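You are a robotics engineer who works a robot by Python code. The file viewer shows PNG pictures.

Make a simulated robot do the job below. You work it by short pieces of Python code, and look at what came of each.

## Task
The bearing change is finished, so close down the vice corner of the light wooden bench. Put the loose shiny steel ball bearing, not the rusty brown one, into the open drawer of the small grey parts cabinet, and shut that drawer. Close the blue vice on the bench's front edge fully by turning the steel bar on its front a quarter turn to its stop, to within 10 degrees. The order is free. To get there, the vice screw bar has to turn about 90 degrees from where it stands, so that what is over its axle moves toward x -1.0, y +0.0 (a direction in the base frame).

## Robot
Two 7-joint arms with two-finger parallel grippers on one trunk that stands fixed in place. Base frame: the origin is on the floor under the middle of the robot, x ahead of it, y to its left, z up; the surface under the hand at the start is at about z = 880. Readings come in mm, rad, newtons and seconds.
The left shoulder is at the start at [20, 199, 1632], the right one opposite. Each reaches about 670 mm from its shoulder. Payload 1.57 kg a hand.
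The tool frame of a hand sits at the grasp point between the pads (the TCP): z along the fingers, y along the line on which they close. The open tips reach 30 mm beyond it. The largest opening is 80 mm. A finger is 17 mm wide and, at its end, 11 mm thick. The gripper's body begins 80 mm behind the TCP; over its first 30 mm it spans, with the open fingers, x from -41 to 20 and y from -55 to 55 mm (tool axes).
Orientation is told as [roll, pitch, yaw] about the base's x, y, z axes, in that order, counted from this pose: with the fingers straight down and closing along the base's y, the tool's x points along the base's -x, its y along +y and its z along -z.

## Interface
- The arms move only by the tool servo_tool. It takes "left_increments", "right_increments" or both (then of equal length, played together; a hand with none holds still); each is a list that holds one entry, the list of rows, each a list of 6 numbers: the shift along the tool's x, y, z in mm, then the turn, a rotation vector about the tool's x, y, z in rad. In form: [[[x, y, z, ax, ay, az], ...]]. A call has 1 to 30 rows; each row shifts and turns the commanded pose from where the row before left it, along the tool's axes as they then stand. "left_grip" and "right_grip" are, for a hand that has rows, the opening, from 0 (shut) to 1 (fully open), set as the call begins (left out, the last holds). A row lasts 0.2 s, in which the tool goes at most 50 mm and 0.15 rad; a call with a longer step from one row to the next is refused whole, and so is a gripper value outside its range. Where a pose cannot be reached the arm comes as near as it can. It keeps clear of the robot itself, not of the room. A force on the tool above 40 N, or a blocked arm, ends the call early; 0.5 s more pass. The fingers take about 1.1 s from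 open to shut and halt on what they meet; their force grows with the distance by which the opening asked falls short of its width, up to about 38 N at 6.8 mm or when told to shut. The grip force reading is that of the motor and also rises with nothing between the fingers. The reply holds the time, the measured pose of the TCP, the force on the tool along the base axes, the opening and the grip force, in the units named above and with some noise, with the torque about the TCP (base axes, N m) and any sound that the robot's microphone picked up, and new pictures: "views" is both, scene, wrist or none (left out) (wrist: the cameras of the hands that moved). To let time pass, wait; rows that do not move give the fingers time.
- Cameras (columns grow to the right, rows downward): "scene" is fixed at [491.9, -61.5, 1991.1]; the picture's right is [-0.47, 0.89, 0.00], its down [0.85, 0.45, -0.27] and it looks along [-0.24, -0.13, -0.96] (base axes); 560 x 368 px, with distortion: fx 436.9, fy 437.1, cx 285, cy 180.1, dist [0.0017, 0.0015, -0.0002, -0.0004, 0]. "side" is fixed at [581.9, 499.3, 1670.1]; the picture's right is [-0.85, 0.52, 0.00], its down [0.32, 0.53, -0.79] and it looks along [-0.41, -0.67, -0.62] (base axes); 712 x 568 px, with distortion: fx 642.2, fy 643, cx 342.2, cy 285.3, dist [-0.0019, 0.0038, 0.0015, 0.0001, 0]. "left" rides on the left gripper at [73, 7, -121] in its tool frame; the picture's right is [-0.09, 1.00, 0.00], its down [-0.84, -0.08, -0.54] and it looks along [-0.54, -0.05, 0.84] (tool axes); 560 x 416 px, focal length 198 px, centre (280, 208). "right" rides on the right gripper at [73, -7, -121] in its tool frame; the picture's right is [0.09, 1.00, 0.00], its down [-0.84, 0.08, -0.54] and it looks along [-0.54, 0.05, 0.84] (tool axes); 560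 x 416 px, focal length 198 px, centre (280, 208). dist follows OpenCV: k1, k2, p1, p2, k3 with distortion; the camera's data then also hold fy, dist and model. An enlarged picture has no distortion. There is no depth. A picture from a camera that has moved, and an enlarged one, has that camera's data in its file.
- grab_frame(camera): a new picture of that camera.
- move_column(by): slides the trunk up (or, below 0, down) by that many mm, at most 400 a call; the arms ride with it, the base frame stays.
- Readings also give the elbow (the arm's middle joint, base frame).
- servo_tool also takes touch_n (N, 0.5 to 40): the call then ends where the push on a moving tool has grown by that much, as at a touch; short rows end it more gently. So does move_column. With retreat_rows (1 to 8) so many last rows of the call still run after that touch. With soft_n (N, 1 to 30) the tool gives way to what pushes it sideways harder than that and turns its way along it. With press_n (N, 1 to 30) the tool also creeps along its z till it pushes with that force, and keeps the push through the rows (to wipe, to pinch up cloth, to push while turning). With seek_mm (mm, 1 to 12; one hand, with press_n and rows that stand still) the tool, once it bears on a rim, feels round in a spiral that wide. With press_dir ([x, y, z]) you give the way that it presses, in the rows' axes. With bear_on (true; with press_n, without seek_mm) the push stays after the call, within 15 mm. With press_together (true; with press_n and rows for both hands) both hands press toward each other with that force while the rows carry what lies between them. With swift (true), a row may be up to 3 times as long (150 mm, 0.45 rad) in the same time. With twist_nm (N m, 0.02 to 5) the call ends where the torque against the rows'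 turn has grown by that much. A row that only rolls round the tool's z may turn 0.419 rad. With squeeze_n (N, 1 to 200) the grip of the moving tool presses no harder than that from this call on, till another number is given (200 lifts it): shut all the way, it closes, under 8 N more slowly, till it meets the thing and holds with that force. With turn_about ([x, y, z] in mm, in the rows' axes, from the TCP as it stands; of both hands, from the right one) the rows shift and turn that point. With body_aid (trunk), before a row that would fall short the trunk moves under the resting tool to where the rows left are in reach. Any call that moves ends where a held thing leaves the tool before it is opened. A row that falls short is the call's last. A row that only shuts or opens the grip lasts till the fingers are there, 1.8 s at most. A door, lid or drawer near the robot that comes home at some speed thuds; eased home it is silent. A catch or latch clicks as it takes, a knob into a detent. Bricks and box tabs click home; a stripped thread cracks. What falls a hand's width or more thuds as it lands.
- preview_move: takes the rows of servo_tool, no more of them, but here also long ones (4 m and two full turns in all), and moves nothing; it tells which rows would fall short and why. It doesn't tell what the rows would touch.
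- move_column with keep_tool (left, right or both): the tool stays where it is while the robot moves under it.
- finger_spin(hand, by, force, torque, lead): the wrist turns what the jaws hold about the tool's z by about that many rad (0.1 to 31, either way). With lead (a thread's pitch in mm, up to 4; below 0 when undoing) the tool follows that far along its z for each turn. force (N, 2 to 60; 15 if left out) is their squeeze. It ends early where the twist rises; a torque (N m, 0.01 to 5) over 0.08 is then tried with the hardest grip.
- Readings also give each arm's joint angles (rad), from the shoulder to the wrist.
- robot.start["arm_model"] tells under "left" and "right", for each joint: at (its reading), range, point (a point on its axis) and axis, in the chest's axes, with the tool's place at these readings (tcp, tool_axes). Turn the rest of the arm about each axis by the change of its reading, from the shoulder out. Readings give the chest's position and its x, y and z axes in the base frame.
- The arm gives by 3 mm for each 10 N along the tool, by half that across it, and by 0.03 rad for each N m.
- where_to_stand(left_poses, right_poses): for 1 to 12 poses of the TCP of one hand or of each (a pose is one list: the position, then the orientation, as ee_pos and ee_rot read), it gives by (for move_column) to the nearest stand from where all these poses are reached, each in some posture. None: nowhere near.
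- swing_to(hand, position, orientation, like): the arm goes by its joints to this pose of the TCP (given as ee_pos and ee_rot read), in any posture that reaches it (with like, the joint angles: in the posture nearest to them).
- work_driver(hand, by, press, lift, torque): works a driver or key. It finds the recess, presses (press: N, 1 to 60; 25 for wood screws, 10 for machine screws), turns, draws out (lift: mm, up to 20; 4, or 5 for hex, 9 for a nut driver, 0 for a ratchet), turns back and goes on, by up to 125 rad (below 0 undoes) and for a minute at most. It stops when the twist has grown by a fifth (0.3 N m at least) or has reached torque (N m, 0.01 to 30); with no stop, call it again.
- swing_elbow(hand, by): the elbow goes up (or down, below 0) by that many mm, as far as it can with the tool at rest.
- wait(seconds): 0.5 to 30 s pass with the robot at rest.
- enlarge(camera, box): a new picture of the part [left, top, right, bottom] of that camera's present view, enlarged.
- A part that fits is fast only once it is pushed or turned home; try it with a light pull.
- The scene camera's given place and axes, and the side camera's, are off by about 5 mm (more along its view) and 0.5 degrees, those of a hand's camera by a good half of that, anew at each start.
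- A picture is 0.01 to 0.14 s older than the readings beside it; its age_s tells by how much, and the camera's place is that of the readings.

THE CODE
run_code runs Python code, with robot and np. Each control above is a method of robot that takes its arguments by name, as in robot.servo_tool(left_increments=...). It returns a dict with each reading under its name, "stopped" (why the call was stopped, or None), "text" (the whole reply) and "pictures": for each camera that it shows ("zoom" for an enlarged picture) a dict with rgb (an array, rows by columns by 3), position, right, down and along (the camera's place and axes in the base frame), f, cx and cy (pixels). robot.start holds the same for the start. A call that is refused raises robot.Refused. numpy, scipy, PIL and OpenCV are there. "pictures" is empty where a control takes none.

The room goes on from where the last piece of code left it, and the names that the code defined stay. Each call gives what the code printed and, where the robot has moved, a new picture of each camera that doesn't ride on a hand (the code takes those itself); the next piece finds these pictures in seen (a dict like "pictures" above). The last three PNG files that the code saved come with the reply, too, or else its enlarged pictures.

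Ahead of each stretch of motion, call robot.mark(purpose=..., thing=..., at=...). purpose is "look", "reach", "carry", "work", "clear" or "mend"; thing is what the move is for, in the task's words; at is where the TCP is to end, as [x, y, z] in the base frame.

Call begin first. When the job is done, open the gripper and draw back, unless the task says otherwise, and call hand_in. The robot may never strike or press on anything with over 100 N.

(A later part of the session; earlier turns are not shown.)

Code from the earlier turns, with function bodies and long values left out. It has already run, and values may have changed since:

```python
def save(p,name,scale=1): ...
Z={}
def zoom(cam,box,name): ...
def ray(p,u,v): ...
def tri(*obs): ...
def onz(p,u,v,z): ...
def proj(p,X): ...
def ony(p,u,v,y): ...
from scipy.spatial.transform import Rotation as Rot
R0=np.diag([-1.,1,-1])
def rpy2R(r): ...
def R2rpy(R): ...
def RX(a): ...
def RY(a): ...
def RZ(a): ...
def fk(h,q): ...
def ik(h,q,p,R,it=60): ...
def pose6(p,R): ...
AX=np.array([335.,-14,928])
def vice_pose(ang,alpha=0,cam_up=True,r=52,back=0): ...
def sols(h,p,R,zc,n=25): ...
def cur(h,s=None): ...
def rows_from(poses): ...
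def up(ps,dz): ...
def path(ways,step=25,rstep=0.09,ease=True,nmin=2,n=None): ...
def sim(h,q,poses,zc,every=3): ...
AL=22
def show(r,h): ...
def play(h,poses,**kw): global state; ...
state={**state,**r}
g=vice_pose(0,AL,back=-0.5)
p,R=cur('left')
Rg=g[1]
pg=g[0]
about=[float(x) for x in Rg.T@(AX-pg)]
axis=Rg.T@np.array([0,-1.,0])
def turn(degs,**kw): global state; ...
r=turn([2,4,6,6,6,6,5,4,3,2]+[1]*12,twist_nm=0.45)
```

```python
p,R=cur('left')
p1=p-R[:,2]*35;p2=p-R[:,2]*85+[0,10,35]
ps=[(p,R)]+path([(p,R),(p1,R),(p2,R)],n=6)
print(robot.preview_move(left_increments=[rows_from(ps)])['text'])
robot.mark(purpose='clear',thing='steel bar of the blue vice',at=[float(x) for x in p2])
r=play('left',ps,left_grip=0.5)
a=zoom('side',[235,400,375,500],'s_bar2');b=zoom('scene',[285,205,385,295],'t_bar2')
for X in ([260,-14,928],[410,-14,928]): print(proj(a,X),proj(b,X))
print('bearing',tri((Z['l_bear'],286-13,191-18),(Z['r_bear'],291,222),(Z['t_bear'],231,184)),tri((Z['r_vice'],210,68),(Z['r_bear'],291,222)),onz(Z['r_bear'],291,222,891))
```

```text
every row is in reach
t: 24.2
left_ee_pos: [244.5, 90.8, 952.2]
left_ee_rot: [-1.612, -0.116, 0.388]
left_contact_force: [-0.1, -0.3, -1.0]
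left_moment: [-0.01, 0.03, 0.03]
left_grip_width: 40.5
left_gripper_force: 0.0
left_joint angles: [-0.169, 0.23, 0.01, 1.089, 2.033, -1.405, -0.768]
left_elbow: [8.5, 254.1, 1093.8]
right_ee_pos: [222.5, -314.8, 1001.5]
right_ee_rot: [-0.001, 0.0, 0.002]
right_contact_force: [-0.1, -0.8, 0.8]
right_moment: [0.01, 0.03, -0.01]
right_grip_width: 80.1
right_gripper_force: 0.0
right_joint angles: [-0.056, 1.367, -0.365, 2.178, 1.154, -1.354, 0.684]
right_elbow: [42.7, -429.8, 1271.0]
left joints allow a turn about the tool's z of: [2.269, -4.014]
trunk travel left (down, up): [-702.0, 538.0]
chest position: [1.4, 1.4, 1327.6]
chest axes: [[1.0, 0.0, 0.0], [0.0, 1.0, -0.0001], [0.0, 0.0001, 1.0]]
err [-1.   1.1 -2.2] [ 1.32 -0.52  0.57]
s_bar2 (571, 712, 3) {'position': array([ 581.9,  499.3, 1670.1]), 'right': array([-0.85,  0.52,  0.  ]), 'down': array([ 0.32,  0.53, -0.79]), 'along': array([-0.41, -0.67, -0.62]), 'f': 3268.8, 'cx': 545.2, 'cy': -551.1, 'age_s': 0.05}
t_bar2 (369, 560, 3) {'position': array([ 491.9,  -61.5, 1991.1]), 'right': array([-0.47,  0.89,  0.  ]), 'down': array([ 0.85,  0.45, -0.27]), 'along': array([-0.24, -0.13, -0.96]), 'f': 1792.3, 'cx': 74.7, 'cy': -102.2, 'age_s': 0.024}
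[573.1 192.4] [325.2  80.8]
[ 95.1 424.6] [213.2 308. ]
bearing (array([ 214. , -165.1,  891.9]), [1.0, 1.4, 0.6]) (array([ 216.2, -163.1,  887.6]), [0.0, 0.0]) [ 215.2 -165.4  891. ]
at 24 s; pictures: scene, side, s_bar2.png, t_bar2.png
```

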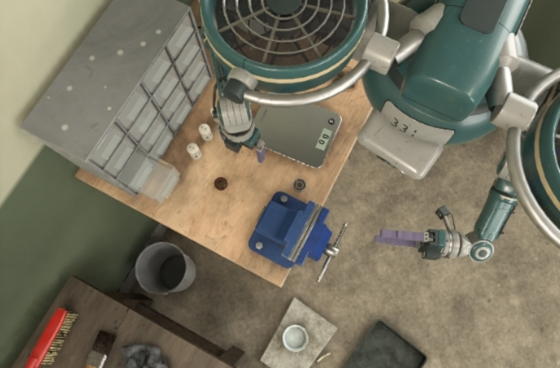

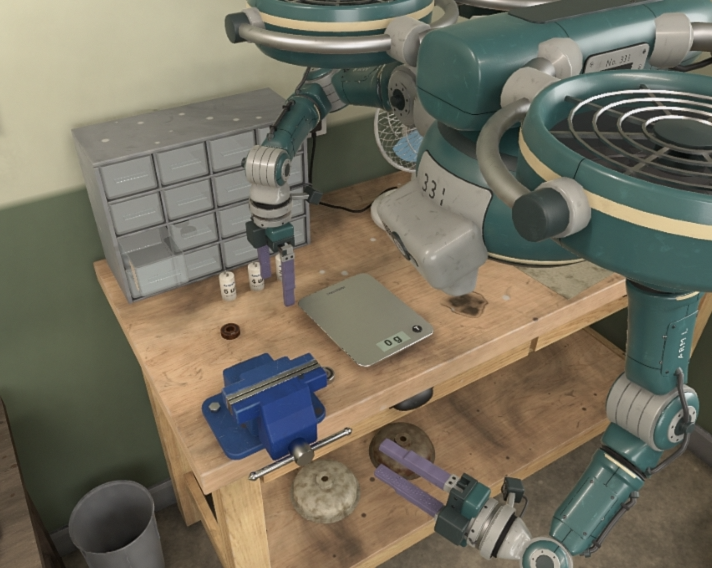

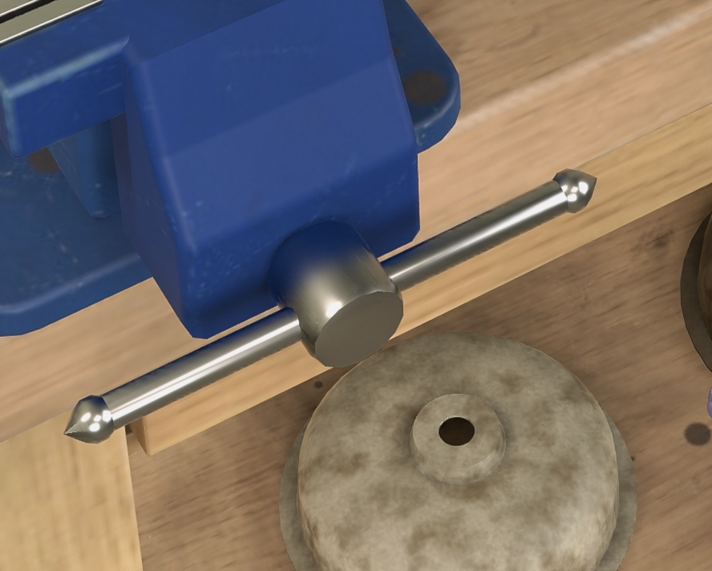

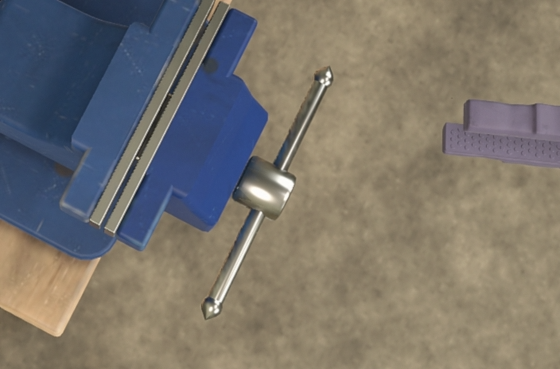

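```python
print('bar ends',tri((a,574,190),(b,323,77)),tri((a,92,419),(b,211,308)))
TILT=15
Rpk=RZ(-15)@RY(-TILT)@R0
B=np.array([214.3,-165.2,887.5])
zt=Rpk[:,2]
pk=B-zt*((913.0-B[2])/-zt[2]);print(pk)
ps=path([cur('right'),(np.array([207,-215,975.]),RZ(-10)@RY(-11)@R0),(pk-zt*35,Rpk)],step=22)
print(len(ps),robot.preview_move(right_increments=[rows_from(ps)])['text'])
robot.mark(purpose='reach',thing='shiny steel ball bearing',at=[float(x) for x in pk])
r=play('right',ps,right_grip=0.68)
p=zoom('right',[215,135,345,235],'r_pre')
pc,Rc=cur('right')
for nm,X in dict(bear=[214.3,-165.2,891.5],tipL=pc+Rc@[8.5,-27.2,30],tipR=pc+Rc@[8.5,27.2,30]).items(): print(nm,proj(p,X))
save(robot.grab_frame(camera='left')['pictures']['left'],'l2.png',1.5)
```

```text
bar ends (array([258.2, -16.1, 925.8]), [0.2, 0.2]) (array([410.4, -15.1, 929.3]), [0.2, 0.2])
[ 207.7  -163.43  913.  ]
11 every row is in reach
t: 26.8
left_ee_pos: [244.4, 90.8, 952.1]
left_ee_rot: [-1.614, -0.116, 0.388]
left_contact_force: [-0.2, 0.4, 0.0]
left_moment: [0.0, -0.01, 0.02]
left_grip_width: 40.5
left_gripper_force: 0.1
left_joint angles: [-0.168, 0.23, 0.01, 1.087, 2.035, -1.407, -0.77]
left_elbow: [8.5, 254.1, 1093.8]
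right_ee_pos: [198.1, -161.5, 946.4]
right_ee_rot: [-0.002, -0.257, -0.261]
right_contact_force: [-0.4, 0.3, -0.8]
right_moment: [0.0, 0.01, 0.0]
right_grip_width: 54.0
right_gripper_force: 0.1
right_joint angles: [-0.044, 0.686, -0.843, 2.36, 0.155, -1.698, 1.281]
right_elbow: [27.1, -334.5, 1130.7]
right joints allow a turn about the tool's z of: [2.618, -5.411]
trunk travel left (down, up): [-702.0, 538.0]
chest position: [1.4, 1.3, 1327.6]
chest axes: [[1.0, 0.0, 0.0], [0.0, 1.0, -0.0001], [0.0, 0.0001, 1.0]]
err [-0.9 -0.4 -0.4] [-0.04  0.29  0.02]
r_pre (416, 560, 3) {'position': array([  98.2, -141.6, 1044.7]), 'right': array([ 0.17,  0.99, -0.02]), 'down': array([ 0.67, -0.1 ,  0.74]), 'along': array([ 0.73, -0.14, -0.67]), 'f': 825.0, 'cx': 280.0, 'cy': 303.7, 'age_s': 0.041}
bear [279.4 159.3]
tipL [142.  152.2]
tipR [417.7 175.7]
at 27 s; pictures: scene, side, r_pre.png, l2.png
```

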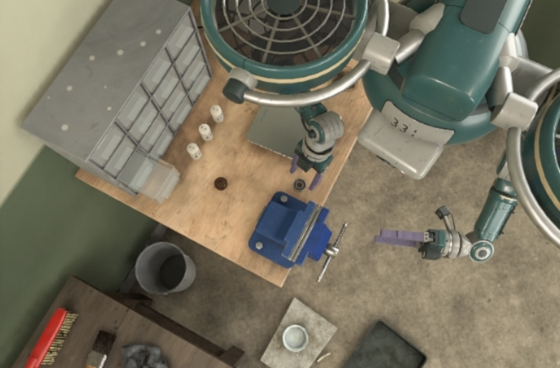

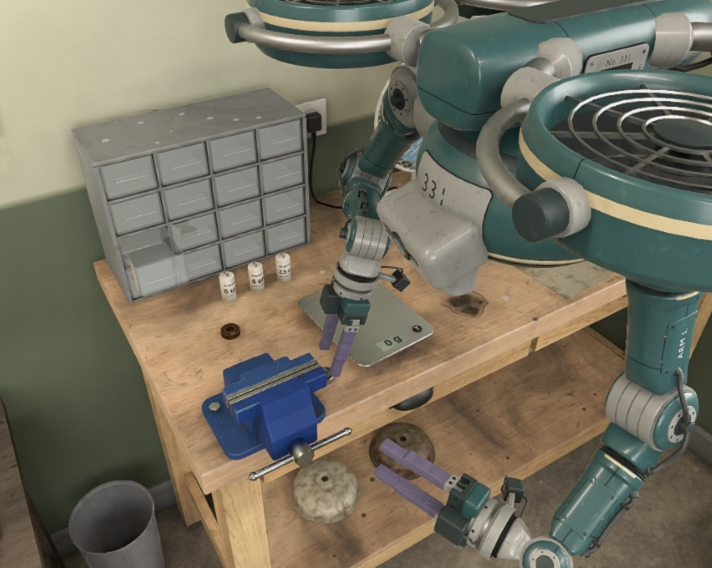

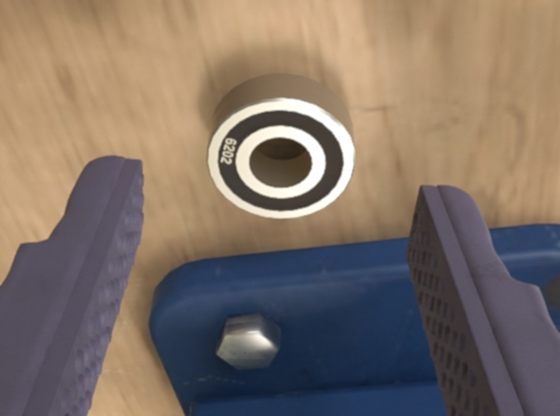

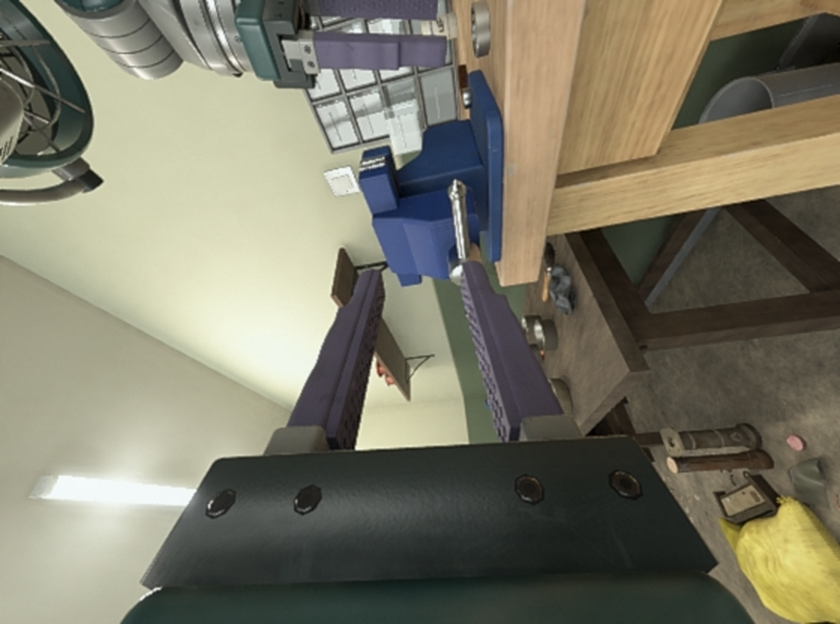

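```python
pk2=pk+[-0.8,0.3,-0.5]
r=play('right',path([cur('right'),(pk2,Rpk)],n=7),touch_n=3)
if np.linalg.norm(cur('right')[0]-pk2)<3 and np.linalg.norm(r['right_contact_force'])<3:
    r=play('right',[cur('right')]*2,right_grip=0.0,squeeze_n=20)
zoom('right',[215,135,345,235],'r_pre')
zoom('left',[265,0,345,55],'l_pk')
```

```text
t: 28.6
left_ee_pos: [244.4, 90.9, 952.1]
left_ee_rot: [-1.614, -0.116, 0.388]
left_contact_force: [0.0, -0.2, -0.7]
left_moment: [0.0, 0.01, -0.02]
left_grip_width: 40.5
left_gripper_force: 0.1
left_joint angles: [-0.168, 0.23, 0.01, 1.087, 2.035, -1.407, -0.77]
left_elbow: [8.5, 254.1, 1093.8]
right_ee_pos: [206.7, -162.3, 913.1]
right_ee_rot: [-0.001, -0.269, -0.261]
right_contact_force: [0.0, -0.1, 0.9]
right_moment: [0.01, -0.01, 0.0]
right_grip_width: 54.0
right_gripper_force: 0.0
right_joint angles: [-0.052, 0.665, -0.86, 2.201, 0.113, -1.548, 1.265]
right_elbow: [25.7, -330.8, 1126.9]
right joints allow a turn about the tool's z of: [2.618, -5.411]
trunk travel left (down, up): [-702.0, 538.0]
chest position: [1.4, 1.4, 1327.6]
chest axes: [[1.0, 0.0, 0.0], [0.0, 1.0, 0.0], [0.0, 0.0, 1.0]]
err [-0.2  0.8  0.6] [-0.16 -0.38  0.03]
t: 30.2
left_ee_pos: [244.4, 90.9, 952.1]
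left_ee_rot: [-1.614, -0.116, 0.388]
left_contact_force: [-0.9, 0.9, -0.1]
left_mean force: [-0.05, -0.19, 0.29]
left_moment: [0.02, -0.04, -0.01]
left_grip_width: 40.5
left_gripper_force: 0.0
left_joint angles: [-0.168, 0.23, 0.01, 1.086, 2.035, -1.407, -0.77]
left_elbow: [8.5, 254.1, 1093.8]
right_ee_pos: [206.5, -162.3, 913.1]
right_ee_rot: [-0.001, -0.269, -0.261]
right_contact_force: [-0.6, -0.6, 0.4]
right_mean force: [-0.19, -0.14, 0.06]
right_moment: [-0.04, 0.04, 0.02]
right_grip_width: 33.6
right_gripper_force: 18.5
right_joint angles: [-0.054, 0.665, -0.86, 2.203, 0.113, -1.548, 1.265]
right_elbow: [25.7, -330.8, 1126.9]
right joints allow a turn about the tool's z of: [2.618, -5.411]
trunk travel left (down, up): [-702.0, 538.0]
chest position: [1.4, 1.4, 1327.6]
chest axes: [[1.0, 0.0, 0.0], [0.0, 1.0, 0.0], [0.0, 0.0, 1.0]]
err [-0.2  0.   0. ] [0. 0. 0.]
r_pre (416, 560, 3) {'position': array([ 104.6, -142.1, 1009.5]), 'right': array([ 0.17,  0.98, -0.02]), 'down': array([ 0.66, -0.1 ,  0.75]), 'along': array([ 0.73, -0.14, -0.67]), 'f': 825.0, 'cx': 280.0, 'cy': 303.7, 'age_s': 0.027}
l_pk (416, 560, 3) {'position': array([132.5, 175.1, 932.6]), 'right': array([ 0.21,  0.04, -0.98]), 'down': array([0.56, 0.82, 0.15]), 'along': array([ 0.8 , -0.58,  0.15]), 'f': 1388.3, 'cx': 105.0, 'cy': 1456.0, 'age_s': 0.039}
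at 30 s; pictures: scene, side, r_pre.png, l_pk.png
```

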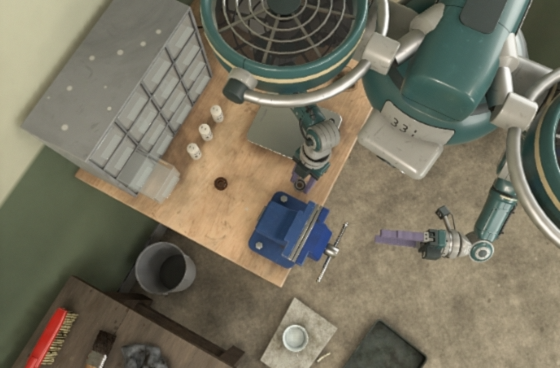

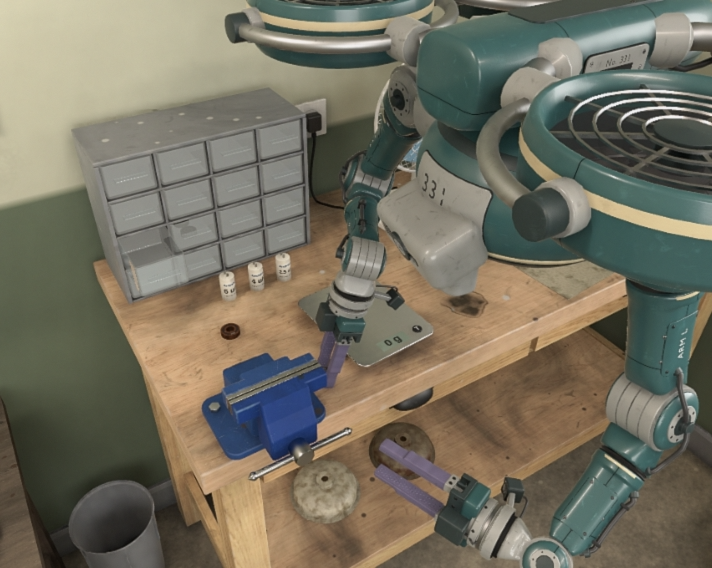

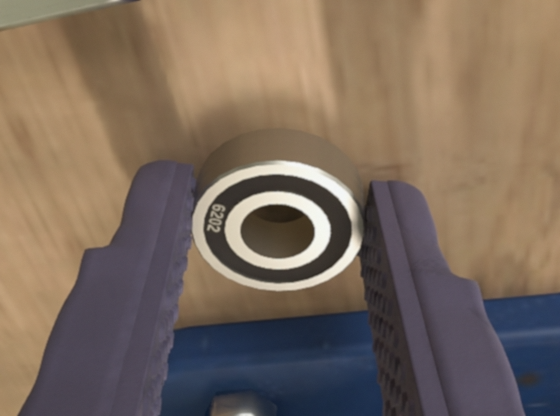

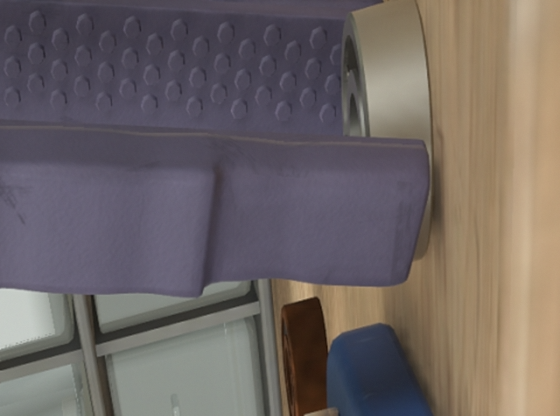

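```python
ppk,Rpk_m=cur('right')
Rd=RZ(-90)@RY(-TILT)@R0
ways=[cur('right'),(np.array([204,-170,945.]),RZ(-17)@RY(-TILT)@R0),(np.array([250,-285,1005.]),RZ(-45)@RY(-TILT)@R0),(np.array([360,-395,1074.]),RZ(-80)@RY(-TILT)@R0),(np.array([385,-460,1074.]),Rd)]
ps=path(ways,step=30)
print(len(ps),robot.preview_move(right_increments=[rows_from(ps)])['text'])
robot.mark(purpose='carry',thing='shiny steel ball bearing',at=[385,-470,992])
r=play('right',ps)
R2=robot.grab_frame(camera='right')['pictures']['right'];save(R2,'r2.png',2)
p=zoom('right',[195,110,365,240],'r_dr')
zoom('side',[95,170,235,310],'s_dr3')
```

```text
21 every row is in reach
t: 34.6
left_ee_pos: [244.4, 90.9, 952.1]
left_ee_rot: [-1.614, -0.116, 0.388]
left_contact_force: [-0.4, -0.1, -0.4]
left_moment: [0.0, -0.02, 0.01]
left_grip_width: 40.5
left_gripper_force: 0.1
left_joint angles: [-0.169, 0.23, 0.012, 1.091, 2.035, -1.407, -0.768]
left_elbow: [5.1, 254.8, 1093.4]
right_ee_pos: [384.2, -461.5, 1070.8]
right_ee_rot: [-0.003, -0.256, -1.573]
right_contact_force: [-0.1, -0.5, 0.0]
right_moment: [-0.01, 0.01, -0.02]
right_grip_width: 33.6
right_gripper_force: 18.3
right_joint angles: [0.935, 0.852, -0.553, 1.052, 0.698, -1.749, 1.449]
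right_elbow: [165.4, -370.1, 1245.2]
right joints allow a turn about the tool's z of: [2.269, -4.538]
trunk travel left (down, up): [-702.0, 538.0]
chest position: [1.4, 1.4, 1327.1]
chest axes: [[1.0, 0.0, 0.0], [0.0, 1.0, 0.0], [0.0, 0.0, 1.0]]
err [-0.8 -1.5 -3.2] [ 0.33  0.17 -0.17]
r_dr (416, 560, 3) {'position': array([ 377.4, -358.4, 1169.7]), 'right': array([ 1.  ,  0.09, -0.03]), 'down': array([ 0.08, -0.67,  0.74]), 'along': array([ 0.05, -0.74, -0.68]), 'f': 634.6, 'cx': 280.0, 'cy': 313.6, 'age_s': 0.048}
s_dr3 (571, 712, 3) {'position': array([ 581.9,  499.3, 1670.1]), 'right': array([-0.85,  0.52,  0.  ]), 'down': array([ 0.32,  0.53, -0.79]), 'along': array([-0.41, -0.67, -0.62]), 'f': 2617.8, 'cx': 1078.7, 'cy': 470.3, 'age_s': 0.044}
at 35 s; pictures: scene, side, r2.png, r_dr.png, s_dr3.png
```

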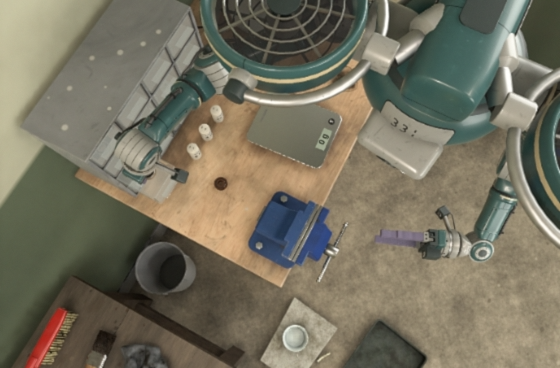

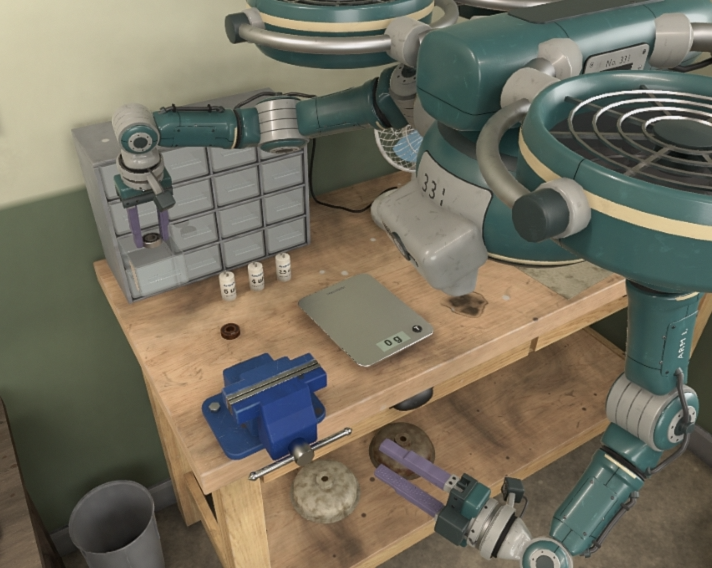

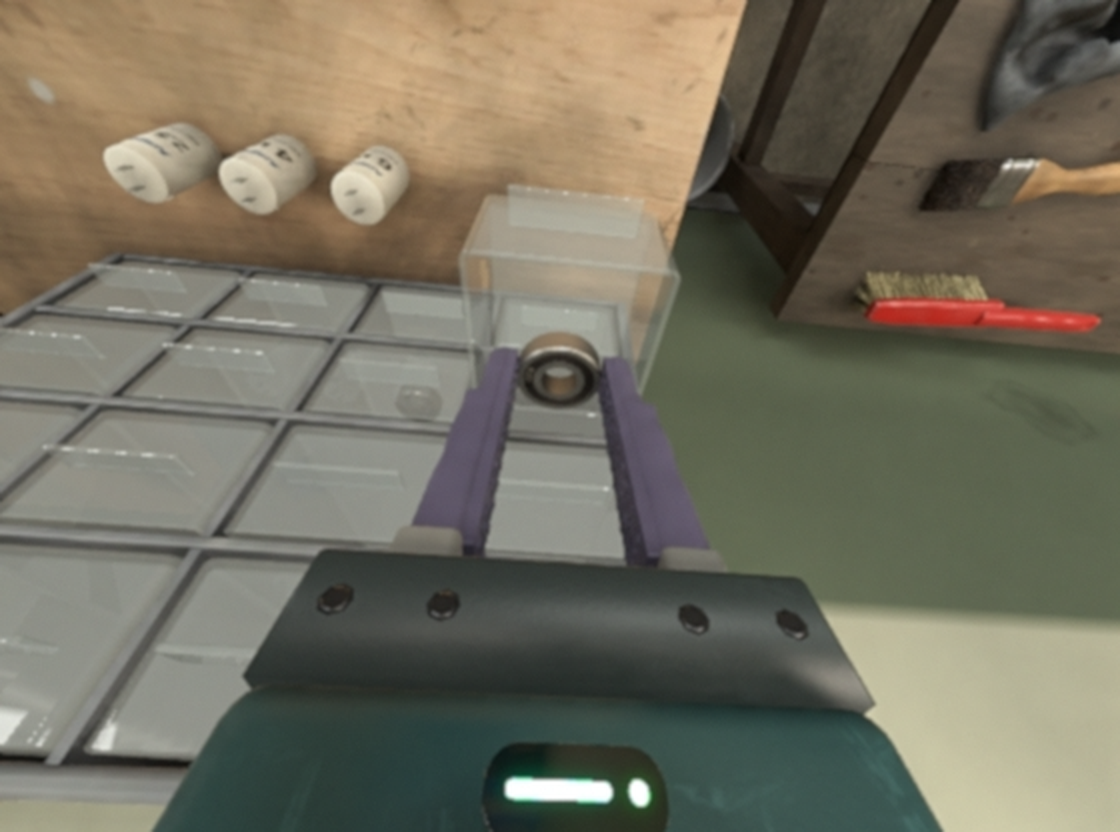

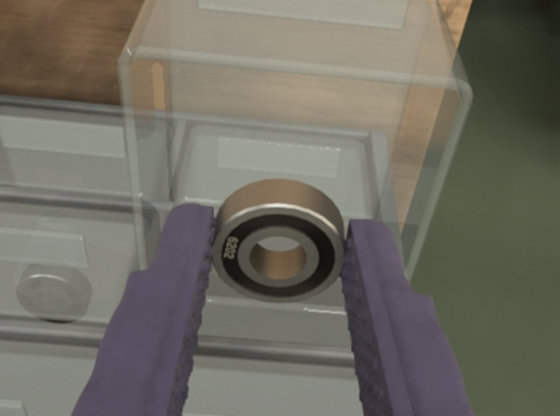

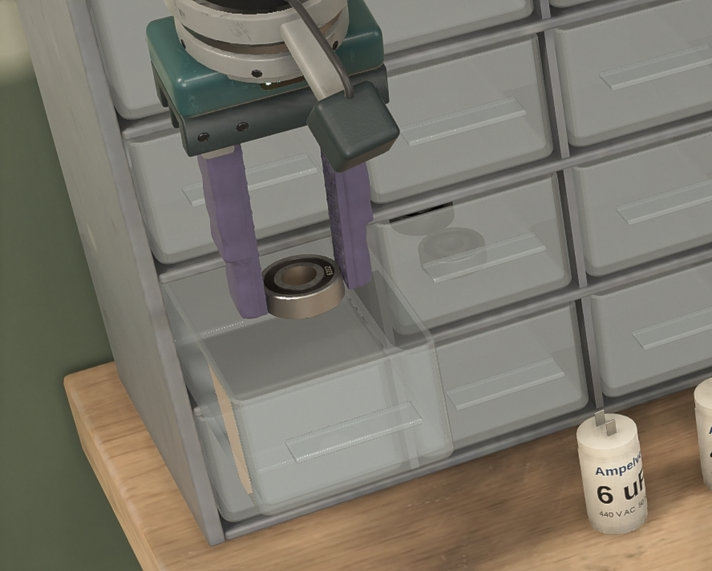

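```python
p=Z['r_dr']
print('rim -x',tri((p,124,51),(Z['s_draw2'],537,243),(Z['t_draw'],414,150)),onz(p,124,51,1024),onz(p,141,262,1024))
print('rim +x',tri((p,470,86),(Z['s_draw2'],229,340),(Z['t_draw'],302,325)),onz(p,470,86,1024),onz(p,412,280,1024))
print('handle',tri((R2,508/2,185/2),(Z['s_draw2'],522,368)),tri((R2,644/2,199/2),(Z['s_draw2'],328,430)))
print('bottom front',tri((R2,485/2,196/2),(Z['s_draw2'],570,424)),ony(Z['s_draw2'],275,518,-430),ony(Z['s_draw2'],570,424,-430))
print('neighbour handle',onz(Z['s_draw2'],541,152,998),onz(Z['s_dr3'],433,281,998),onz(Z['s_dr3'],545,247,998),'open',onz(Z['s_dr3'],298,460,998),onz(Z['s_dr3'],422,420,998))
pc,Rc=cur('right')
bt=Rpk_m.T@(np.array([214.3,-164.5,891.5])-ppk);Xb=pc+Rc@bt
print('bearing top',bt,Xb,proj(p,Xb),proj(Z['s_dr3'],Xb),tri((p,279,253),(Z['s_dr3'],302,275)))
```

```text
rim -x (array([ 342.7, -429.5, 1024.6]), [0.4, 1.9, 1.7]) [ 342.8 -430.1 1024. ] [ 341.6 -498.2 1024. ]
rim +x (array([ 427.3, -431.6, 1022.3]), [0.8, 1.0, 1.6]) [ 425.9 -430.6 1024. ] [ 427.7 -496.6 1024. ]
handle (array([ 356.1, -414.1,  996.9]), [0.9, 0.9]) (array([ 410.6, -413.6,  998. ]), [0.7, 0.7])
bottom front (array([ 340.7, -432.4,  959.3]), [0.5, 0.5]) [ 426.2 -430.   962.6] [ 340.8 -430.   961.1]
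neighbour handle [ 313.4 -511.4  998. ] [ 313.9 -511.9  998. ] [ 258.9 -511.9  998. ] open [ 409.9 -412.8  998. ] [ 355.6 -412.6  998. ]
bearing top [-2.07 -0.09 22.98] [ 384.02 -469.32 1049.1 ] [281.2 259.7] [293.  276.6] (array([ 382.4, -462.2, 1053.7]), [0.8, 0.8])
at 35 s; pictures: none, as the robot has not moved
```

```python
pc,Rc=cur('right')
zs=[1064,1055,1045,1035,1025,1015,1007,1001,997.5,995.5,994,992.5,991,989.5,988,986.5]
ps=[(pc,Rc)]+[(np.array([384.6,np.interp(z,[995,1071],[-470,pc[1]]),z]),Rd) for z in zs]
r=play('right',ps,touch_n=2)
zoom('right',[195,110,365,240],'r_dr2')
zoom('side',[95,170,235,310],'s_dr4')
```

```text
t: 38.8
left_ee_pos: [244.5, 90.9, 952.2]
left_ee_rot: [-1.614, -0.116, 0.388]
left_contact_force: [-0.4, 0.8, -0.9]
left_moment: [-0.01, 0.0, -0.01]
left_grip_width: 40.5
left_gripper_force: 0.0
left_joint angles: [-0.169, 0.23, 0.012, 1.091, 2.035, -1.407, -0.768]
left_elbow: [5.1, 254.8, 1093.4]
right_ee_pos: [386.4, -470.2, 996.8]
right_ee_rot: [0.002, -0.266, -1.573]
right_contact_force: [0.1, 0.7, 0.1]
right_moment: [-0.01, -0.01, 0.0]
right_grip_width: 33.6
right_gripper_force: 18.5
right_joint angles: [0.86, 0.757, -0.569, 0.812, 0.642, -1.484, 1.398]
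right_elbow: [173.5, -354.0, 1224.3]
right joints allow a turn about the tool's z of: [1.745, -4.538]
trunk travel left (down, up): [-702.0, 538.0]
chest position: [1.4, 1.4, 1327.1]
chest axes: [[1.0, 0.0, 0.0001], [0.0, 1.0, 0.0], [-0.0001, 0.0, 1.0]]
stopped in row 12 (right hand): the force on the tool changed by as much as was asked; the commanded pose now lies on the row's line, as far along as the tool got
err [ 1.8 -0.2 10.3] [-0.24 -0.11 -0.1 ]
r_dr2 (416, 560, 3) {'position': array([ 378.4, -367.7, 1094. ]), 'right': array([ 1.  ,  0.09, -0.02]), 'down': array([ 0.08, -0.67,  0.74]), 'along': array([ 0.05, -0.74, -0.67]), 'f': 634.6, 'cx': 280.0, 'cy': 313.6, 'age_s': 0.038}
s_dr4 (571, 712, 3) {'position': array([ 581.9,  499.3, 1670.1]), 'right': array([-0.85,  0.52,  0.  ]), 'down': array([ 0.32,  0.53, -0.79]), 'along': array([-0.41, -0.67, -0.62]), 'f': 2617.8, 'cx': 1078.7, 'cy': 470.3, 'age_s': 0.035}
at 39 s; pictures: scene, side, r_dr2.png, s_dr4.png
```

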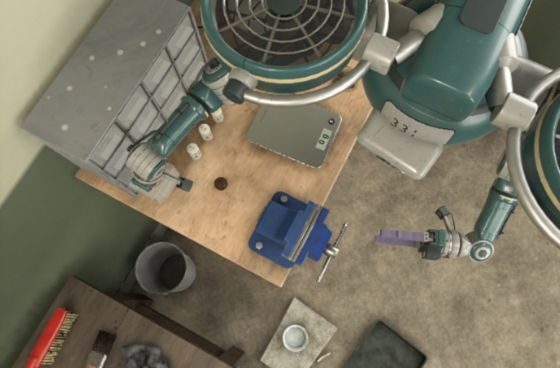

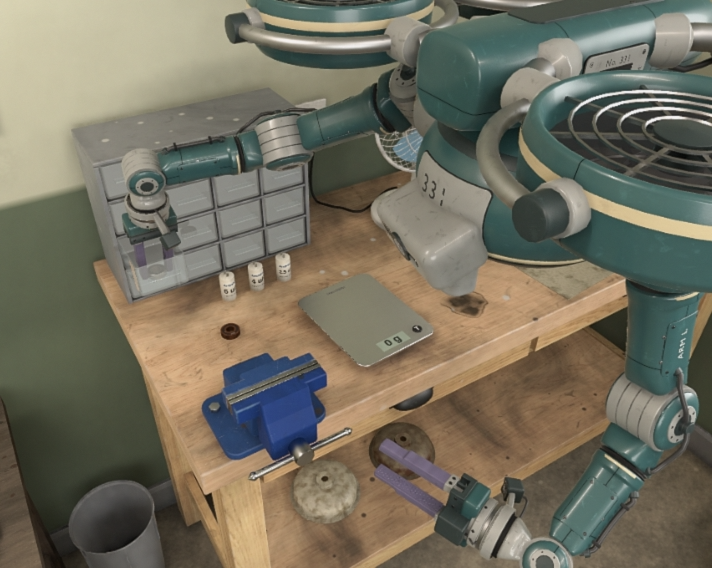

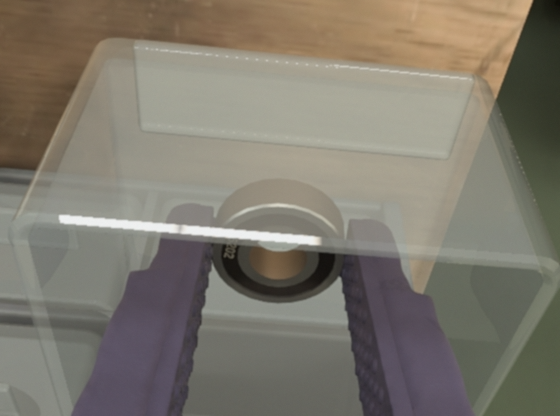

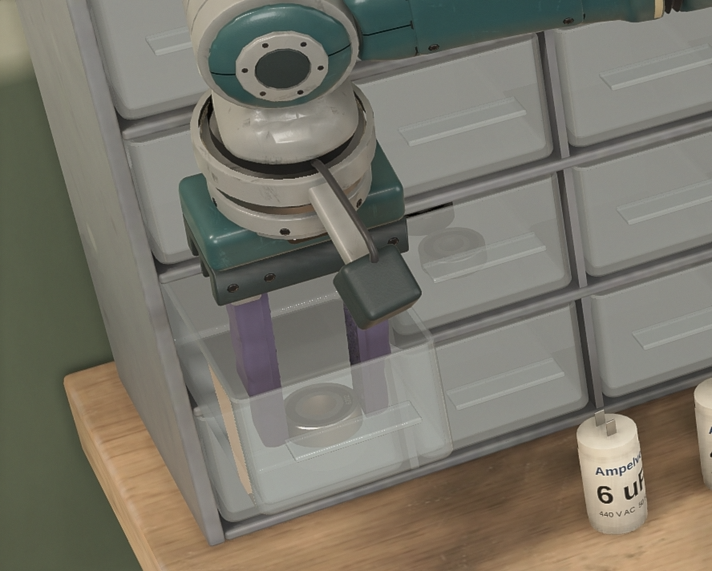

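```python
pc,Rc=cur('right')
top=np.array([385,-458,1069.])
robot.mark(purpose='clear',thing='shiny steel ball bearing',at=[float(x) for x in top])
ps=[(pc,Rc)]+path([(pc,Rc),(top,Rd)],n=6)
r=play('right',ps,right_grip=0.49)
zoom('right',[195,110,365,240],'r_dr2')
zoom('side',[95,170,235,310],'s_dr4')
```

```text
t: 41.1
left_ee_pos: [244.3, 90.9, 952.1]
left_ee_rot: [-1.614, -0.116, 0.388]
left_contact_force: [-0.5, -0.2, 0.2]
left_moment: [-0.02, -0.06, -0.02]
left_grip_width: 40.5
left_gripper_force: 0.0
left_joint angles: [-0.169, 0.23, 0.012, 1.091, 2.035, -1.407, -0.768]
left_elbow: [5.1, 254.8, 1093.4]
right_ee_pos: [383.9, -458.3, 1071.5]
right_ee_rot: [-0.002, -0.261, -1.572]
right_contact_force: [-0.4, 0.3, 0.0]
right_moment: [0.01, -0.01, -0.02]
right_grip_width: 38.7
right_gripper_force: 0.1
right_joint angles: [0.909, 0.846, -0.522, 1.082, 0.681, -1.761, 1.457]
right_elbow: [164.1, -369.7, 1241.7]
right joints allow a turn about the tool's z of: [2.269, -4.538]
trunk travel left (down, up): [-702.0, 538.0]
chest position: [1.4, 1.4, 1327.1]
chest axes: [[1.0, 0.0, -0.0001], [0.0, 1.0, 0.0], [0.0001, 0.0, 1.0]]
err [-1.1 -0.3  2.5] [ 0.05  0.11 -0.1 ]
r_dr2 (416, 560, 3) {'position': array([ 376.9, -355.1, 1169.4]), 'right': array([ 1.  ,  0.09, -0.02]), 'down': array([ 0.08, -0.67,  0.74]), 'along': array([ 0.05, -0.74, -0.67]), 'f': 634.6, 'cx': 280.0, 'cy': 313.6, 'age_s': 0.042}
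s_dr4 (571, 712, 3) {'position': array([ 581.9,  499.3, 1670.1]), 'right': array([-0.85,  0.52,  0.  ]), 'down': array([ 0.32,  0.53, -0.79]), 'along': array([-0.41, -0.67, -0.62]), 'f': 2617.8, 'cx': 1078.7, 'cy': 470.3, 'age_s': 0.038}
at 41 s; pictures: scene, side, r_dr2.png, s_dr4.png
```

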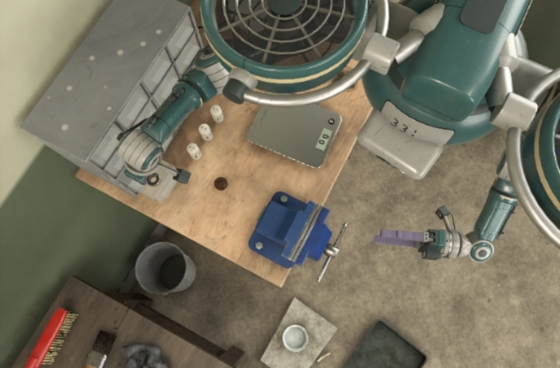

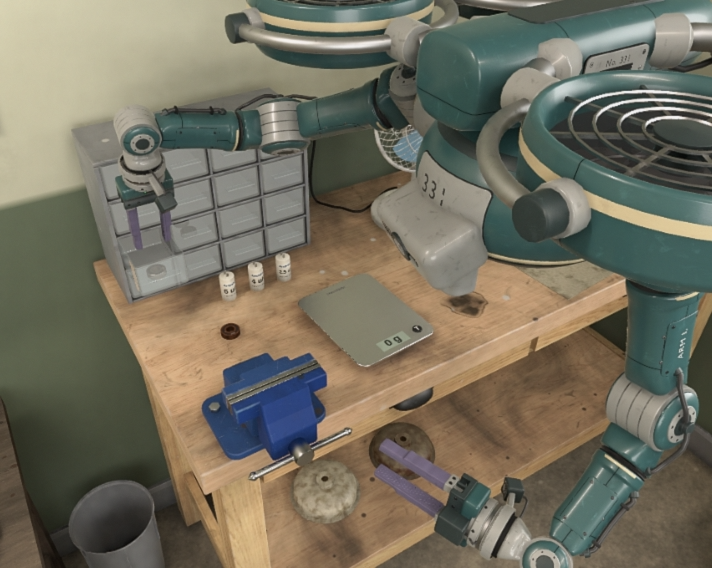

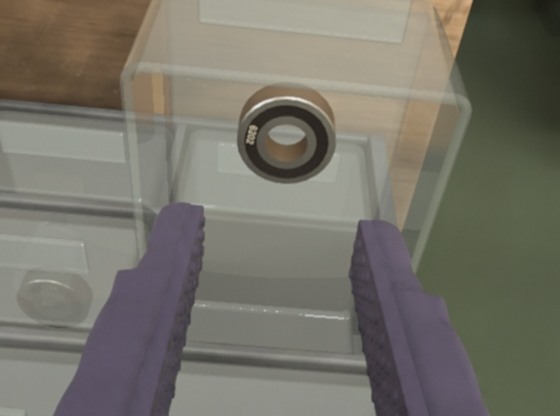

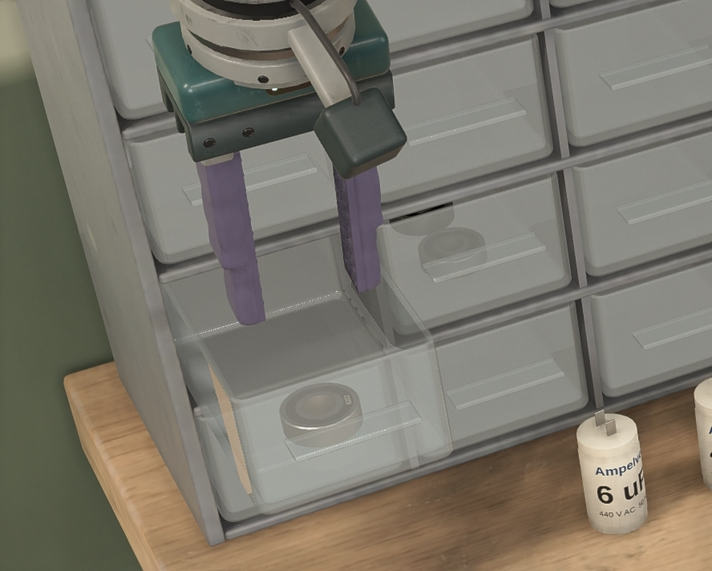

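```python
def Rt(t): return RZ(-90)@RY(-t)@R0
Rq=Rt(30)
ps=path([cur('right'),(np.array([384,-402,1062.]),Rt(23)),(np.array([384,-380,1036.]),Rt(28)),(np.array([384,-382,1011.]),Rq)],step=18)
print(len(ps),robot.preview_move(right_increments=[rows_from(ps+[(np.array([384,-499,1011.]),Rq)])])['text'])
robot.mark(purpose='reach',thing='open drawer of the parts cabinet',at=[384,-382,1011])
r=play('right',ps,right_grip=0.0)
pc,Rc=cur('right')
if r['stopped'] is None and np.linalg.norm(pc-ps[-1][0])<5:
    robot.mark(purpose='work',thing='open drawer of the parts cabinet',at=[384,-495,1011])
    ys=[-388,-394,-402,-412,-424,-436,-448,-460,-472,-480,-485,-488,-490.5,-492.5,-494,-495.5,-497,-498.5]
    r=play('right',[(pc,Rc)]+[(np.array([384,y,1011.]),Rq) for y in ys],touch_n=7)
zoom('right',[165,100,395,260],'r_dr3')
zoom('side',[95,170,235,310],'s_dr5')
```

```text
10 every row is in reach
t: 43.3
left_ee_pos: [244.4, 90.9, 952.1]
left_ee_rot: [-1.614, -0.116, 0.388]
left_contact_force: [-0.1, -0.1, -1.0]
left_moment: [0.0, 0.01, 0.0]
left_grip_width: 40.5
left_gripper_force: 0.2
left_joint angles: [-0.169, 0.23, 0.012, 1.091, 2.035, -1.407, -0.768]
left_elbow: [5.1, 254.8, 1093.4]
right_ee_pos: [384.4, -382.8, 1010.0]
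right_ee_rot: [0.001, -0.522, -1.566]
right_contact_force: [-0.1, -0.6, 0.0]
right_moment: [0.03, 0.01, 0.01]
right_grip_width: 0.0
right_gripper_force: 4.7
right_joint angles: [0.733, 0.667, -0.698, 1.323, 0.4, -1.794, 1.836]
right_elbow: [167.7, -333.1, 1193.1]
right joints allow a turn about the tool's z of: [2.094, -5.236]
trunk travel left (down, up): [-702.0, 538.0]
chest position: [1.4, 1.4, 1327.1]
chest axes: [[1.0, 0.0, 0.0001], [0.0, 1.0, 0.0], [-0.0001, 0.0, 1.0]]
err [ 0.4 -0.8 -1. ] [ 0.09 -0.05  0.3 ]
t: 49.0
left_ee_pos: [246.5, 91.0, 952.2]
left_ee_rot: [-1.614, -0.116, 0.388]
left_contact_force: [0.3, 0.3, -0.3]
left_moment: [-0.01, 0.0, 0.0]
left_grip_width: 40.5
left_gripper_force: 0.1
left_joint angles: [-0.168, 0.23, 0.012, 1.086, 2.035, -1.407, -0.771]
left_elbow: [8.6, 253.3, 1095.1]
right_ee_pos: [383.3, -495.8, 1009.2]
right_ee_rot: [0.002, -0.515, -1.573]
right_contact_force: [-0.8, 5.8, 1.1]
right_moment: [0.05, 0.04, 0.01]
right_grip_width: 0.0
right_gripper_force: 4.9
right_joint angles: [0.817, 0.787, -0.663, 0.946, 0.466, -1.491, 1.548]
right_elbow: [166.8, -359.0, 1220.7]
right joints allow a turn about the tool's z of: [2.094, -4.712]
trunk travel left (down, up): [-702.0, 538.0]
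chest position: [1.3, 1.8, 1327.6]
chest axes: [[1.0, 0.0, -0.0001], [0.0, 1.0, 0.0007], [0.0001, -0.0007, 1.0]]
heard: click
err [-0.7  2.7 -1.8] [ 0.49 -0.1  -0.07]
r_dr3 (416, 560, 3) {'position': array([ 375.8, -371.7, 1079.5]), 'right': array([ 1.  ,  0.08, -0.04]), 'down': array([ 0.07, -0.46,  0.88]), 'along': array([ 0.05, -0.88, -0.46]), 'f': 482.9, 'cx': 280.0, 'cy': 276.2, 'age_s': 0.046}
s_dr5 (571, 712, 3) {'position': array([ 581.9,  499.3, 1670.1]), 'right': array([-0.85,  0.52,  0.  ]), 'down': array([ 0.32,  0.53, -0.79]), 'along': array([-0.41, -0.67, -0.62]), 'f': 2617.8, 'cx': 1078.7, 'cy': 470.3, 'age_s': 0.042}
at 49 s; pictures: scene, side, r_dr3.png, s_dr5.png
```

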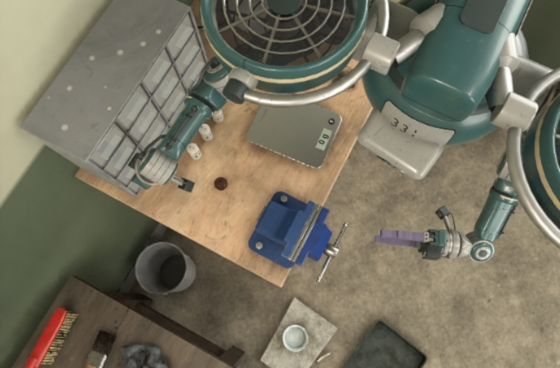

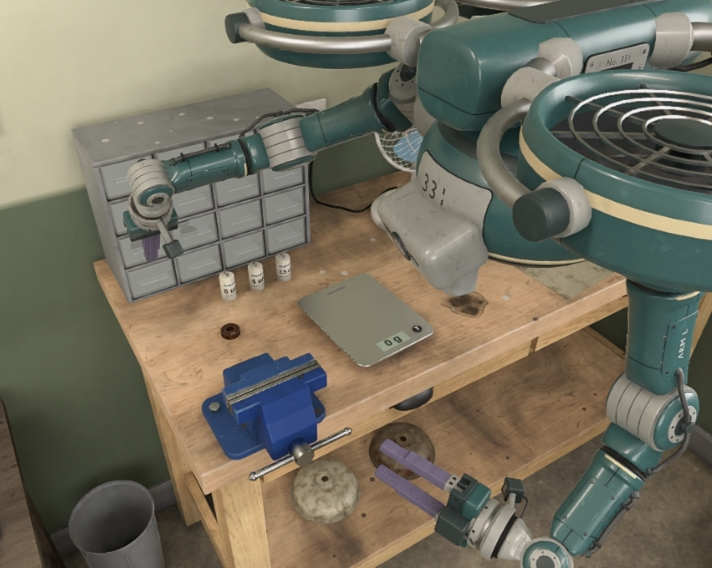

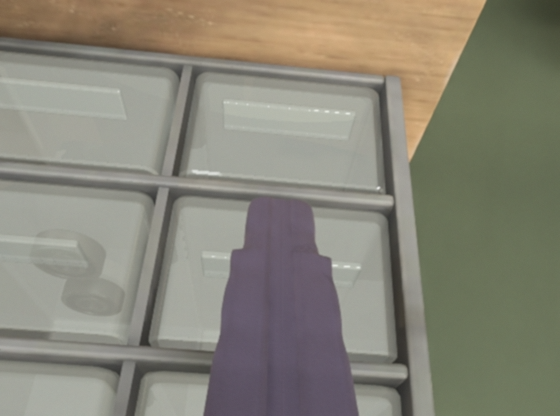

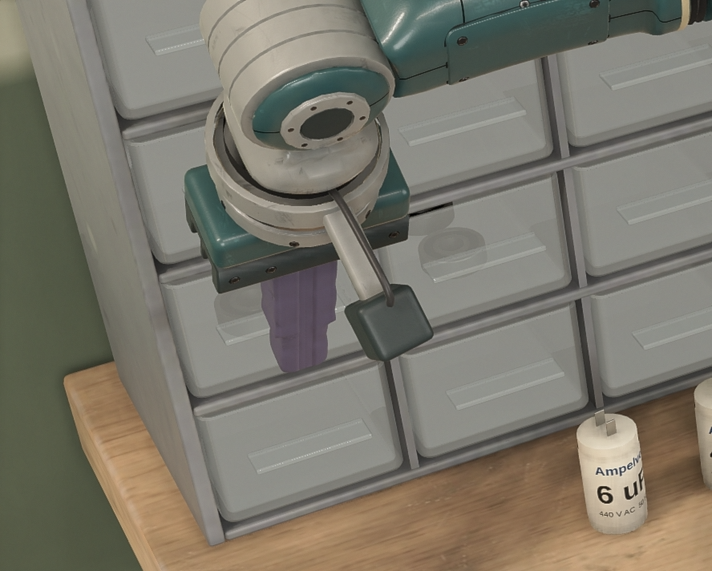

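```python
pc,Rc=cur('right')
end=np.array([350,-365,1065.])
ps=path([(pc,Rc),(pc+[0,35,3],Rq),(end,Rq)],n=8)
print(robot.preview_move(right_increments=[rows_from(ps)])['text'])
robot.mark(purpose='clear',thing='drawer of the parts cabinet',at=[float(x) for x in end])
r=play('right',ps,right_grip=1.0)
zoom('right',[200,160,380,290],'r_end')
zoom('side',[95,170,235,310],'s_end')
zoom('side',[190,310,380,500],'s_vend')
```

```text
every row is in reach
t: 51.0
left_ee_pos: [244.4, 90.2, 951.8]
left_ee_rot: [-1.616, -0.116, 0.388]
left_contact_force: [-0.4, -0.4, -0.3]
left_moment: [0.02, -0.02, -0.02]
left_grip_width: 40.5
left_gripper_force: 0.1
left_joint angles: [-0.169, 0.23, 0.012, 1.091, 2.035, -1.407, -0.768]
left_elbow: [7.2, 253.9, 1092.8]
right_ee_pos: [351.1, -366.2, 1064.8]
right_ee_rot: [0.006, -0.537, -1.573]
right_contact_force: [0.8, 0.0, 0.1]
right_moment: [0.04, -0.01, 0.02]
right_grip_width: 80.0
right_gripper_force: 0.1
right_joint angles: [0.813, 0.855, -0.834, 1.691, 0.632, -2.011, 2.046]
right_elbow: [158.3, -364.5, 1221.4]
right joints allow a turn about the tool's z of: [0.873, -5.236]
trunk travel left (down, up): [-702.0, 538.0]
chest position: [0.6, -0.7, 1327.4]
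chest axes: [[1.0, 0.0, 0.0], [0.0, 1.0, 0.0], [0.0, 0.0, 1.0]]
err [ 1.1 -1.2 -0.2] [-0.77 -0.3   0.05]
r_end (416, 560, 3) {'position': array([ 342.8, -240.5, 1131.2]), 'right': array([ 1.  ,  0.08, -0.04]), 'down': array([ 0.07, -0.44,  0.89]), 'along': array([ 0.05, -0.89, -0.45]), 'f': 617.0, 'cx': 248.9, 'cy': 155.1, 'age_s': 0.042}
s_end (571, 712, 3) {'position': array([ 581.9,  499.3, 1670.1]), 'right': array([-0.85,  0.52,  0.  ]), 'down': array([ 0.32,  0.53, -0.79]), 'along': array([-0.41, -0.67, -0.62]), 'f': 2617.8, 'cx': 1078.7, 'cy': 470.3, 'age_s': 0.039}
s_vend (571, 712, 3) {'position': array([ 581.9,  499.3, 1670.1]), 'right': array([-0.85,  0.52,  0.  ]), 'down': array([ 0.32,  0.53, -0.79]), 'along': array([-0.41, -0.67, -0.62]), 'f': 1934.4, 'cx': 528.2, 'cy': -74.3, 'age_s': 0.039}
at 51 s; pictures: scene, side, r_end.png, s_end.png, s_vend.png
```

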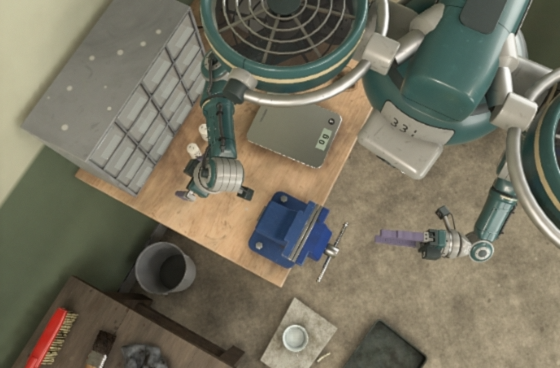

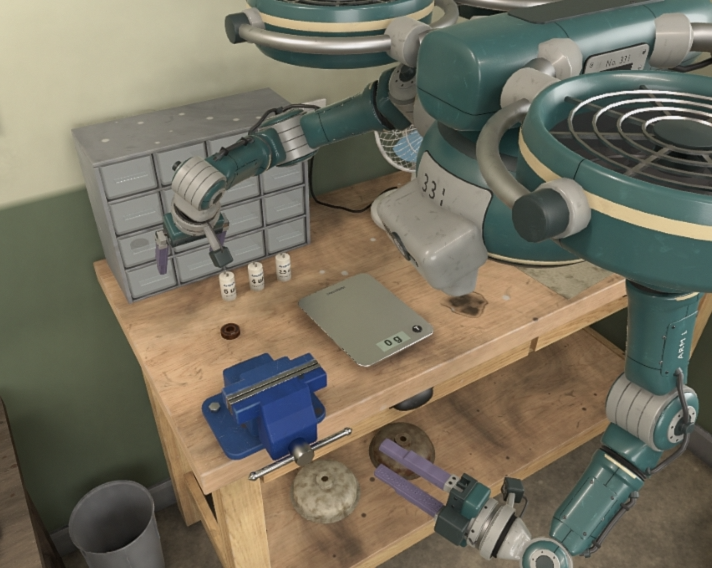

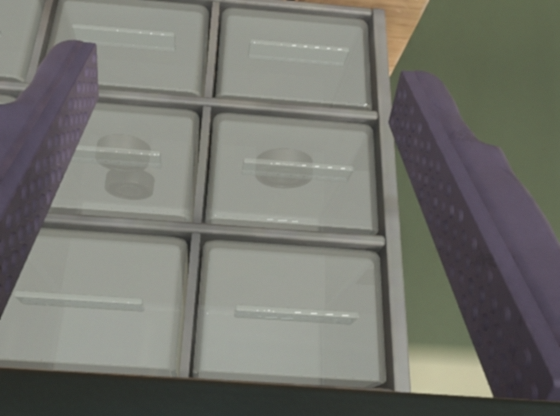

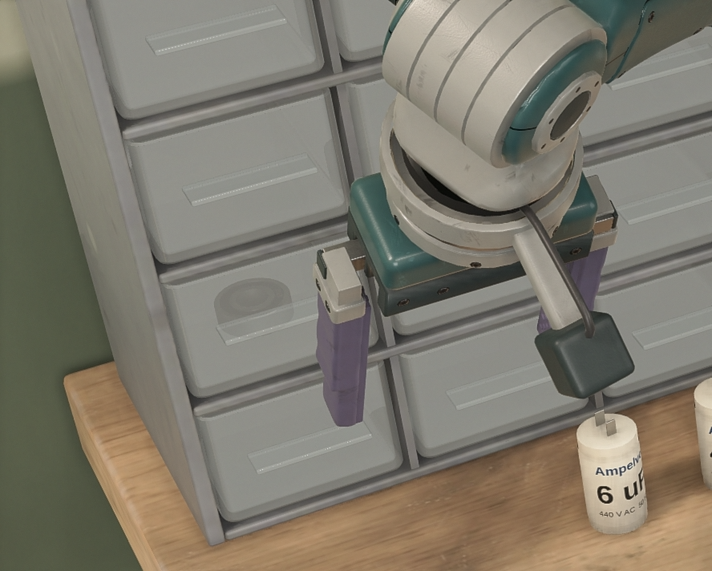

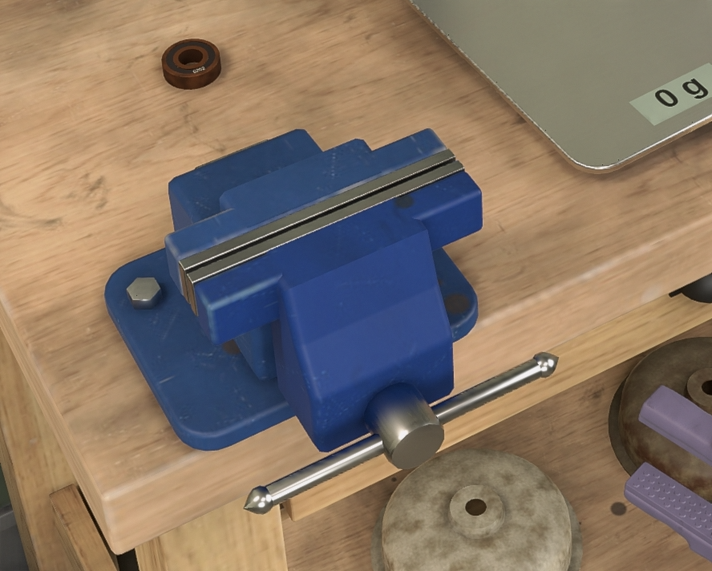

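Request:
hand_in()

```text
Handed in.
```

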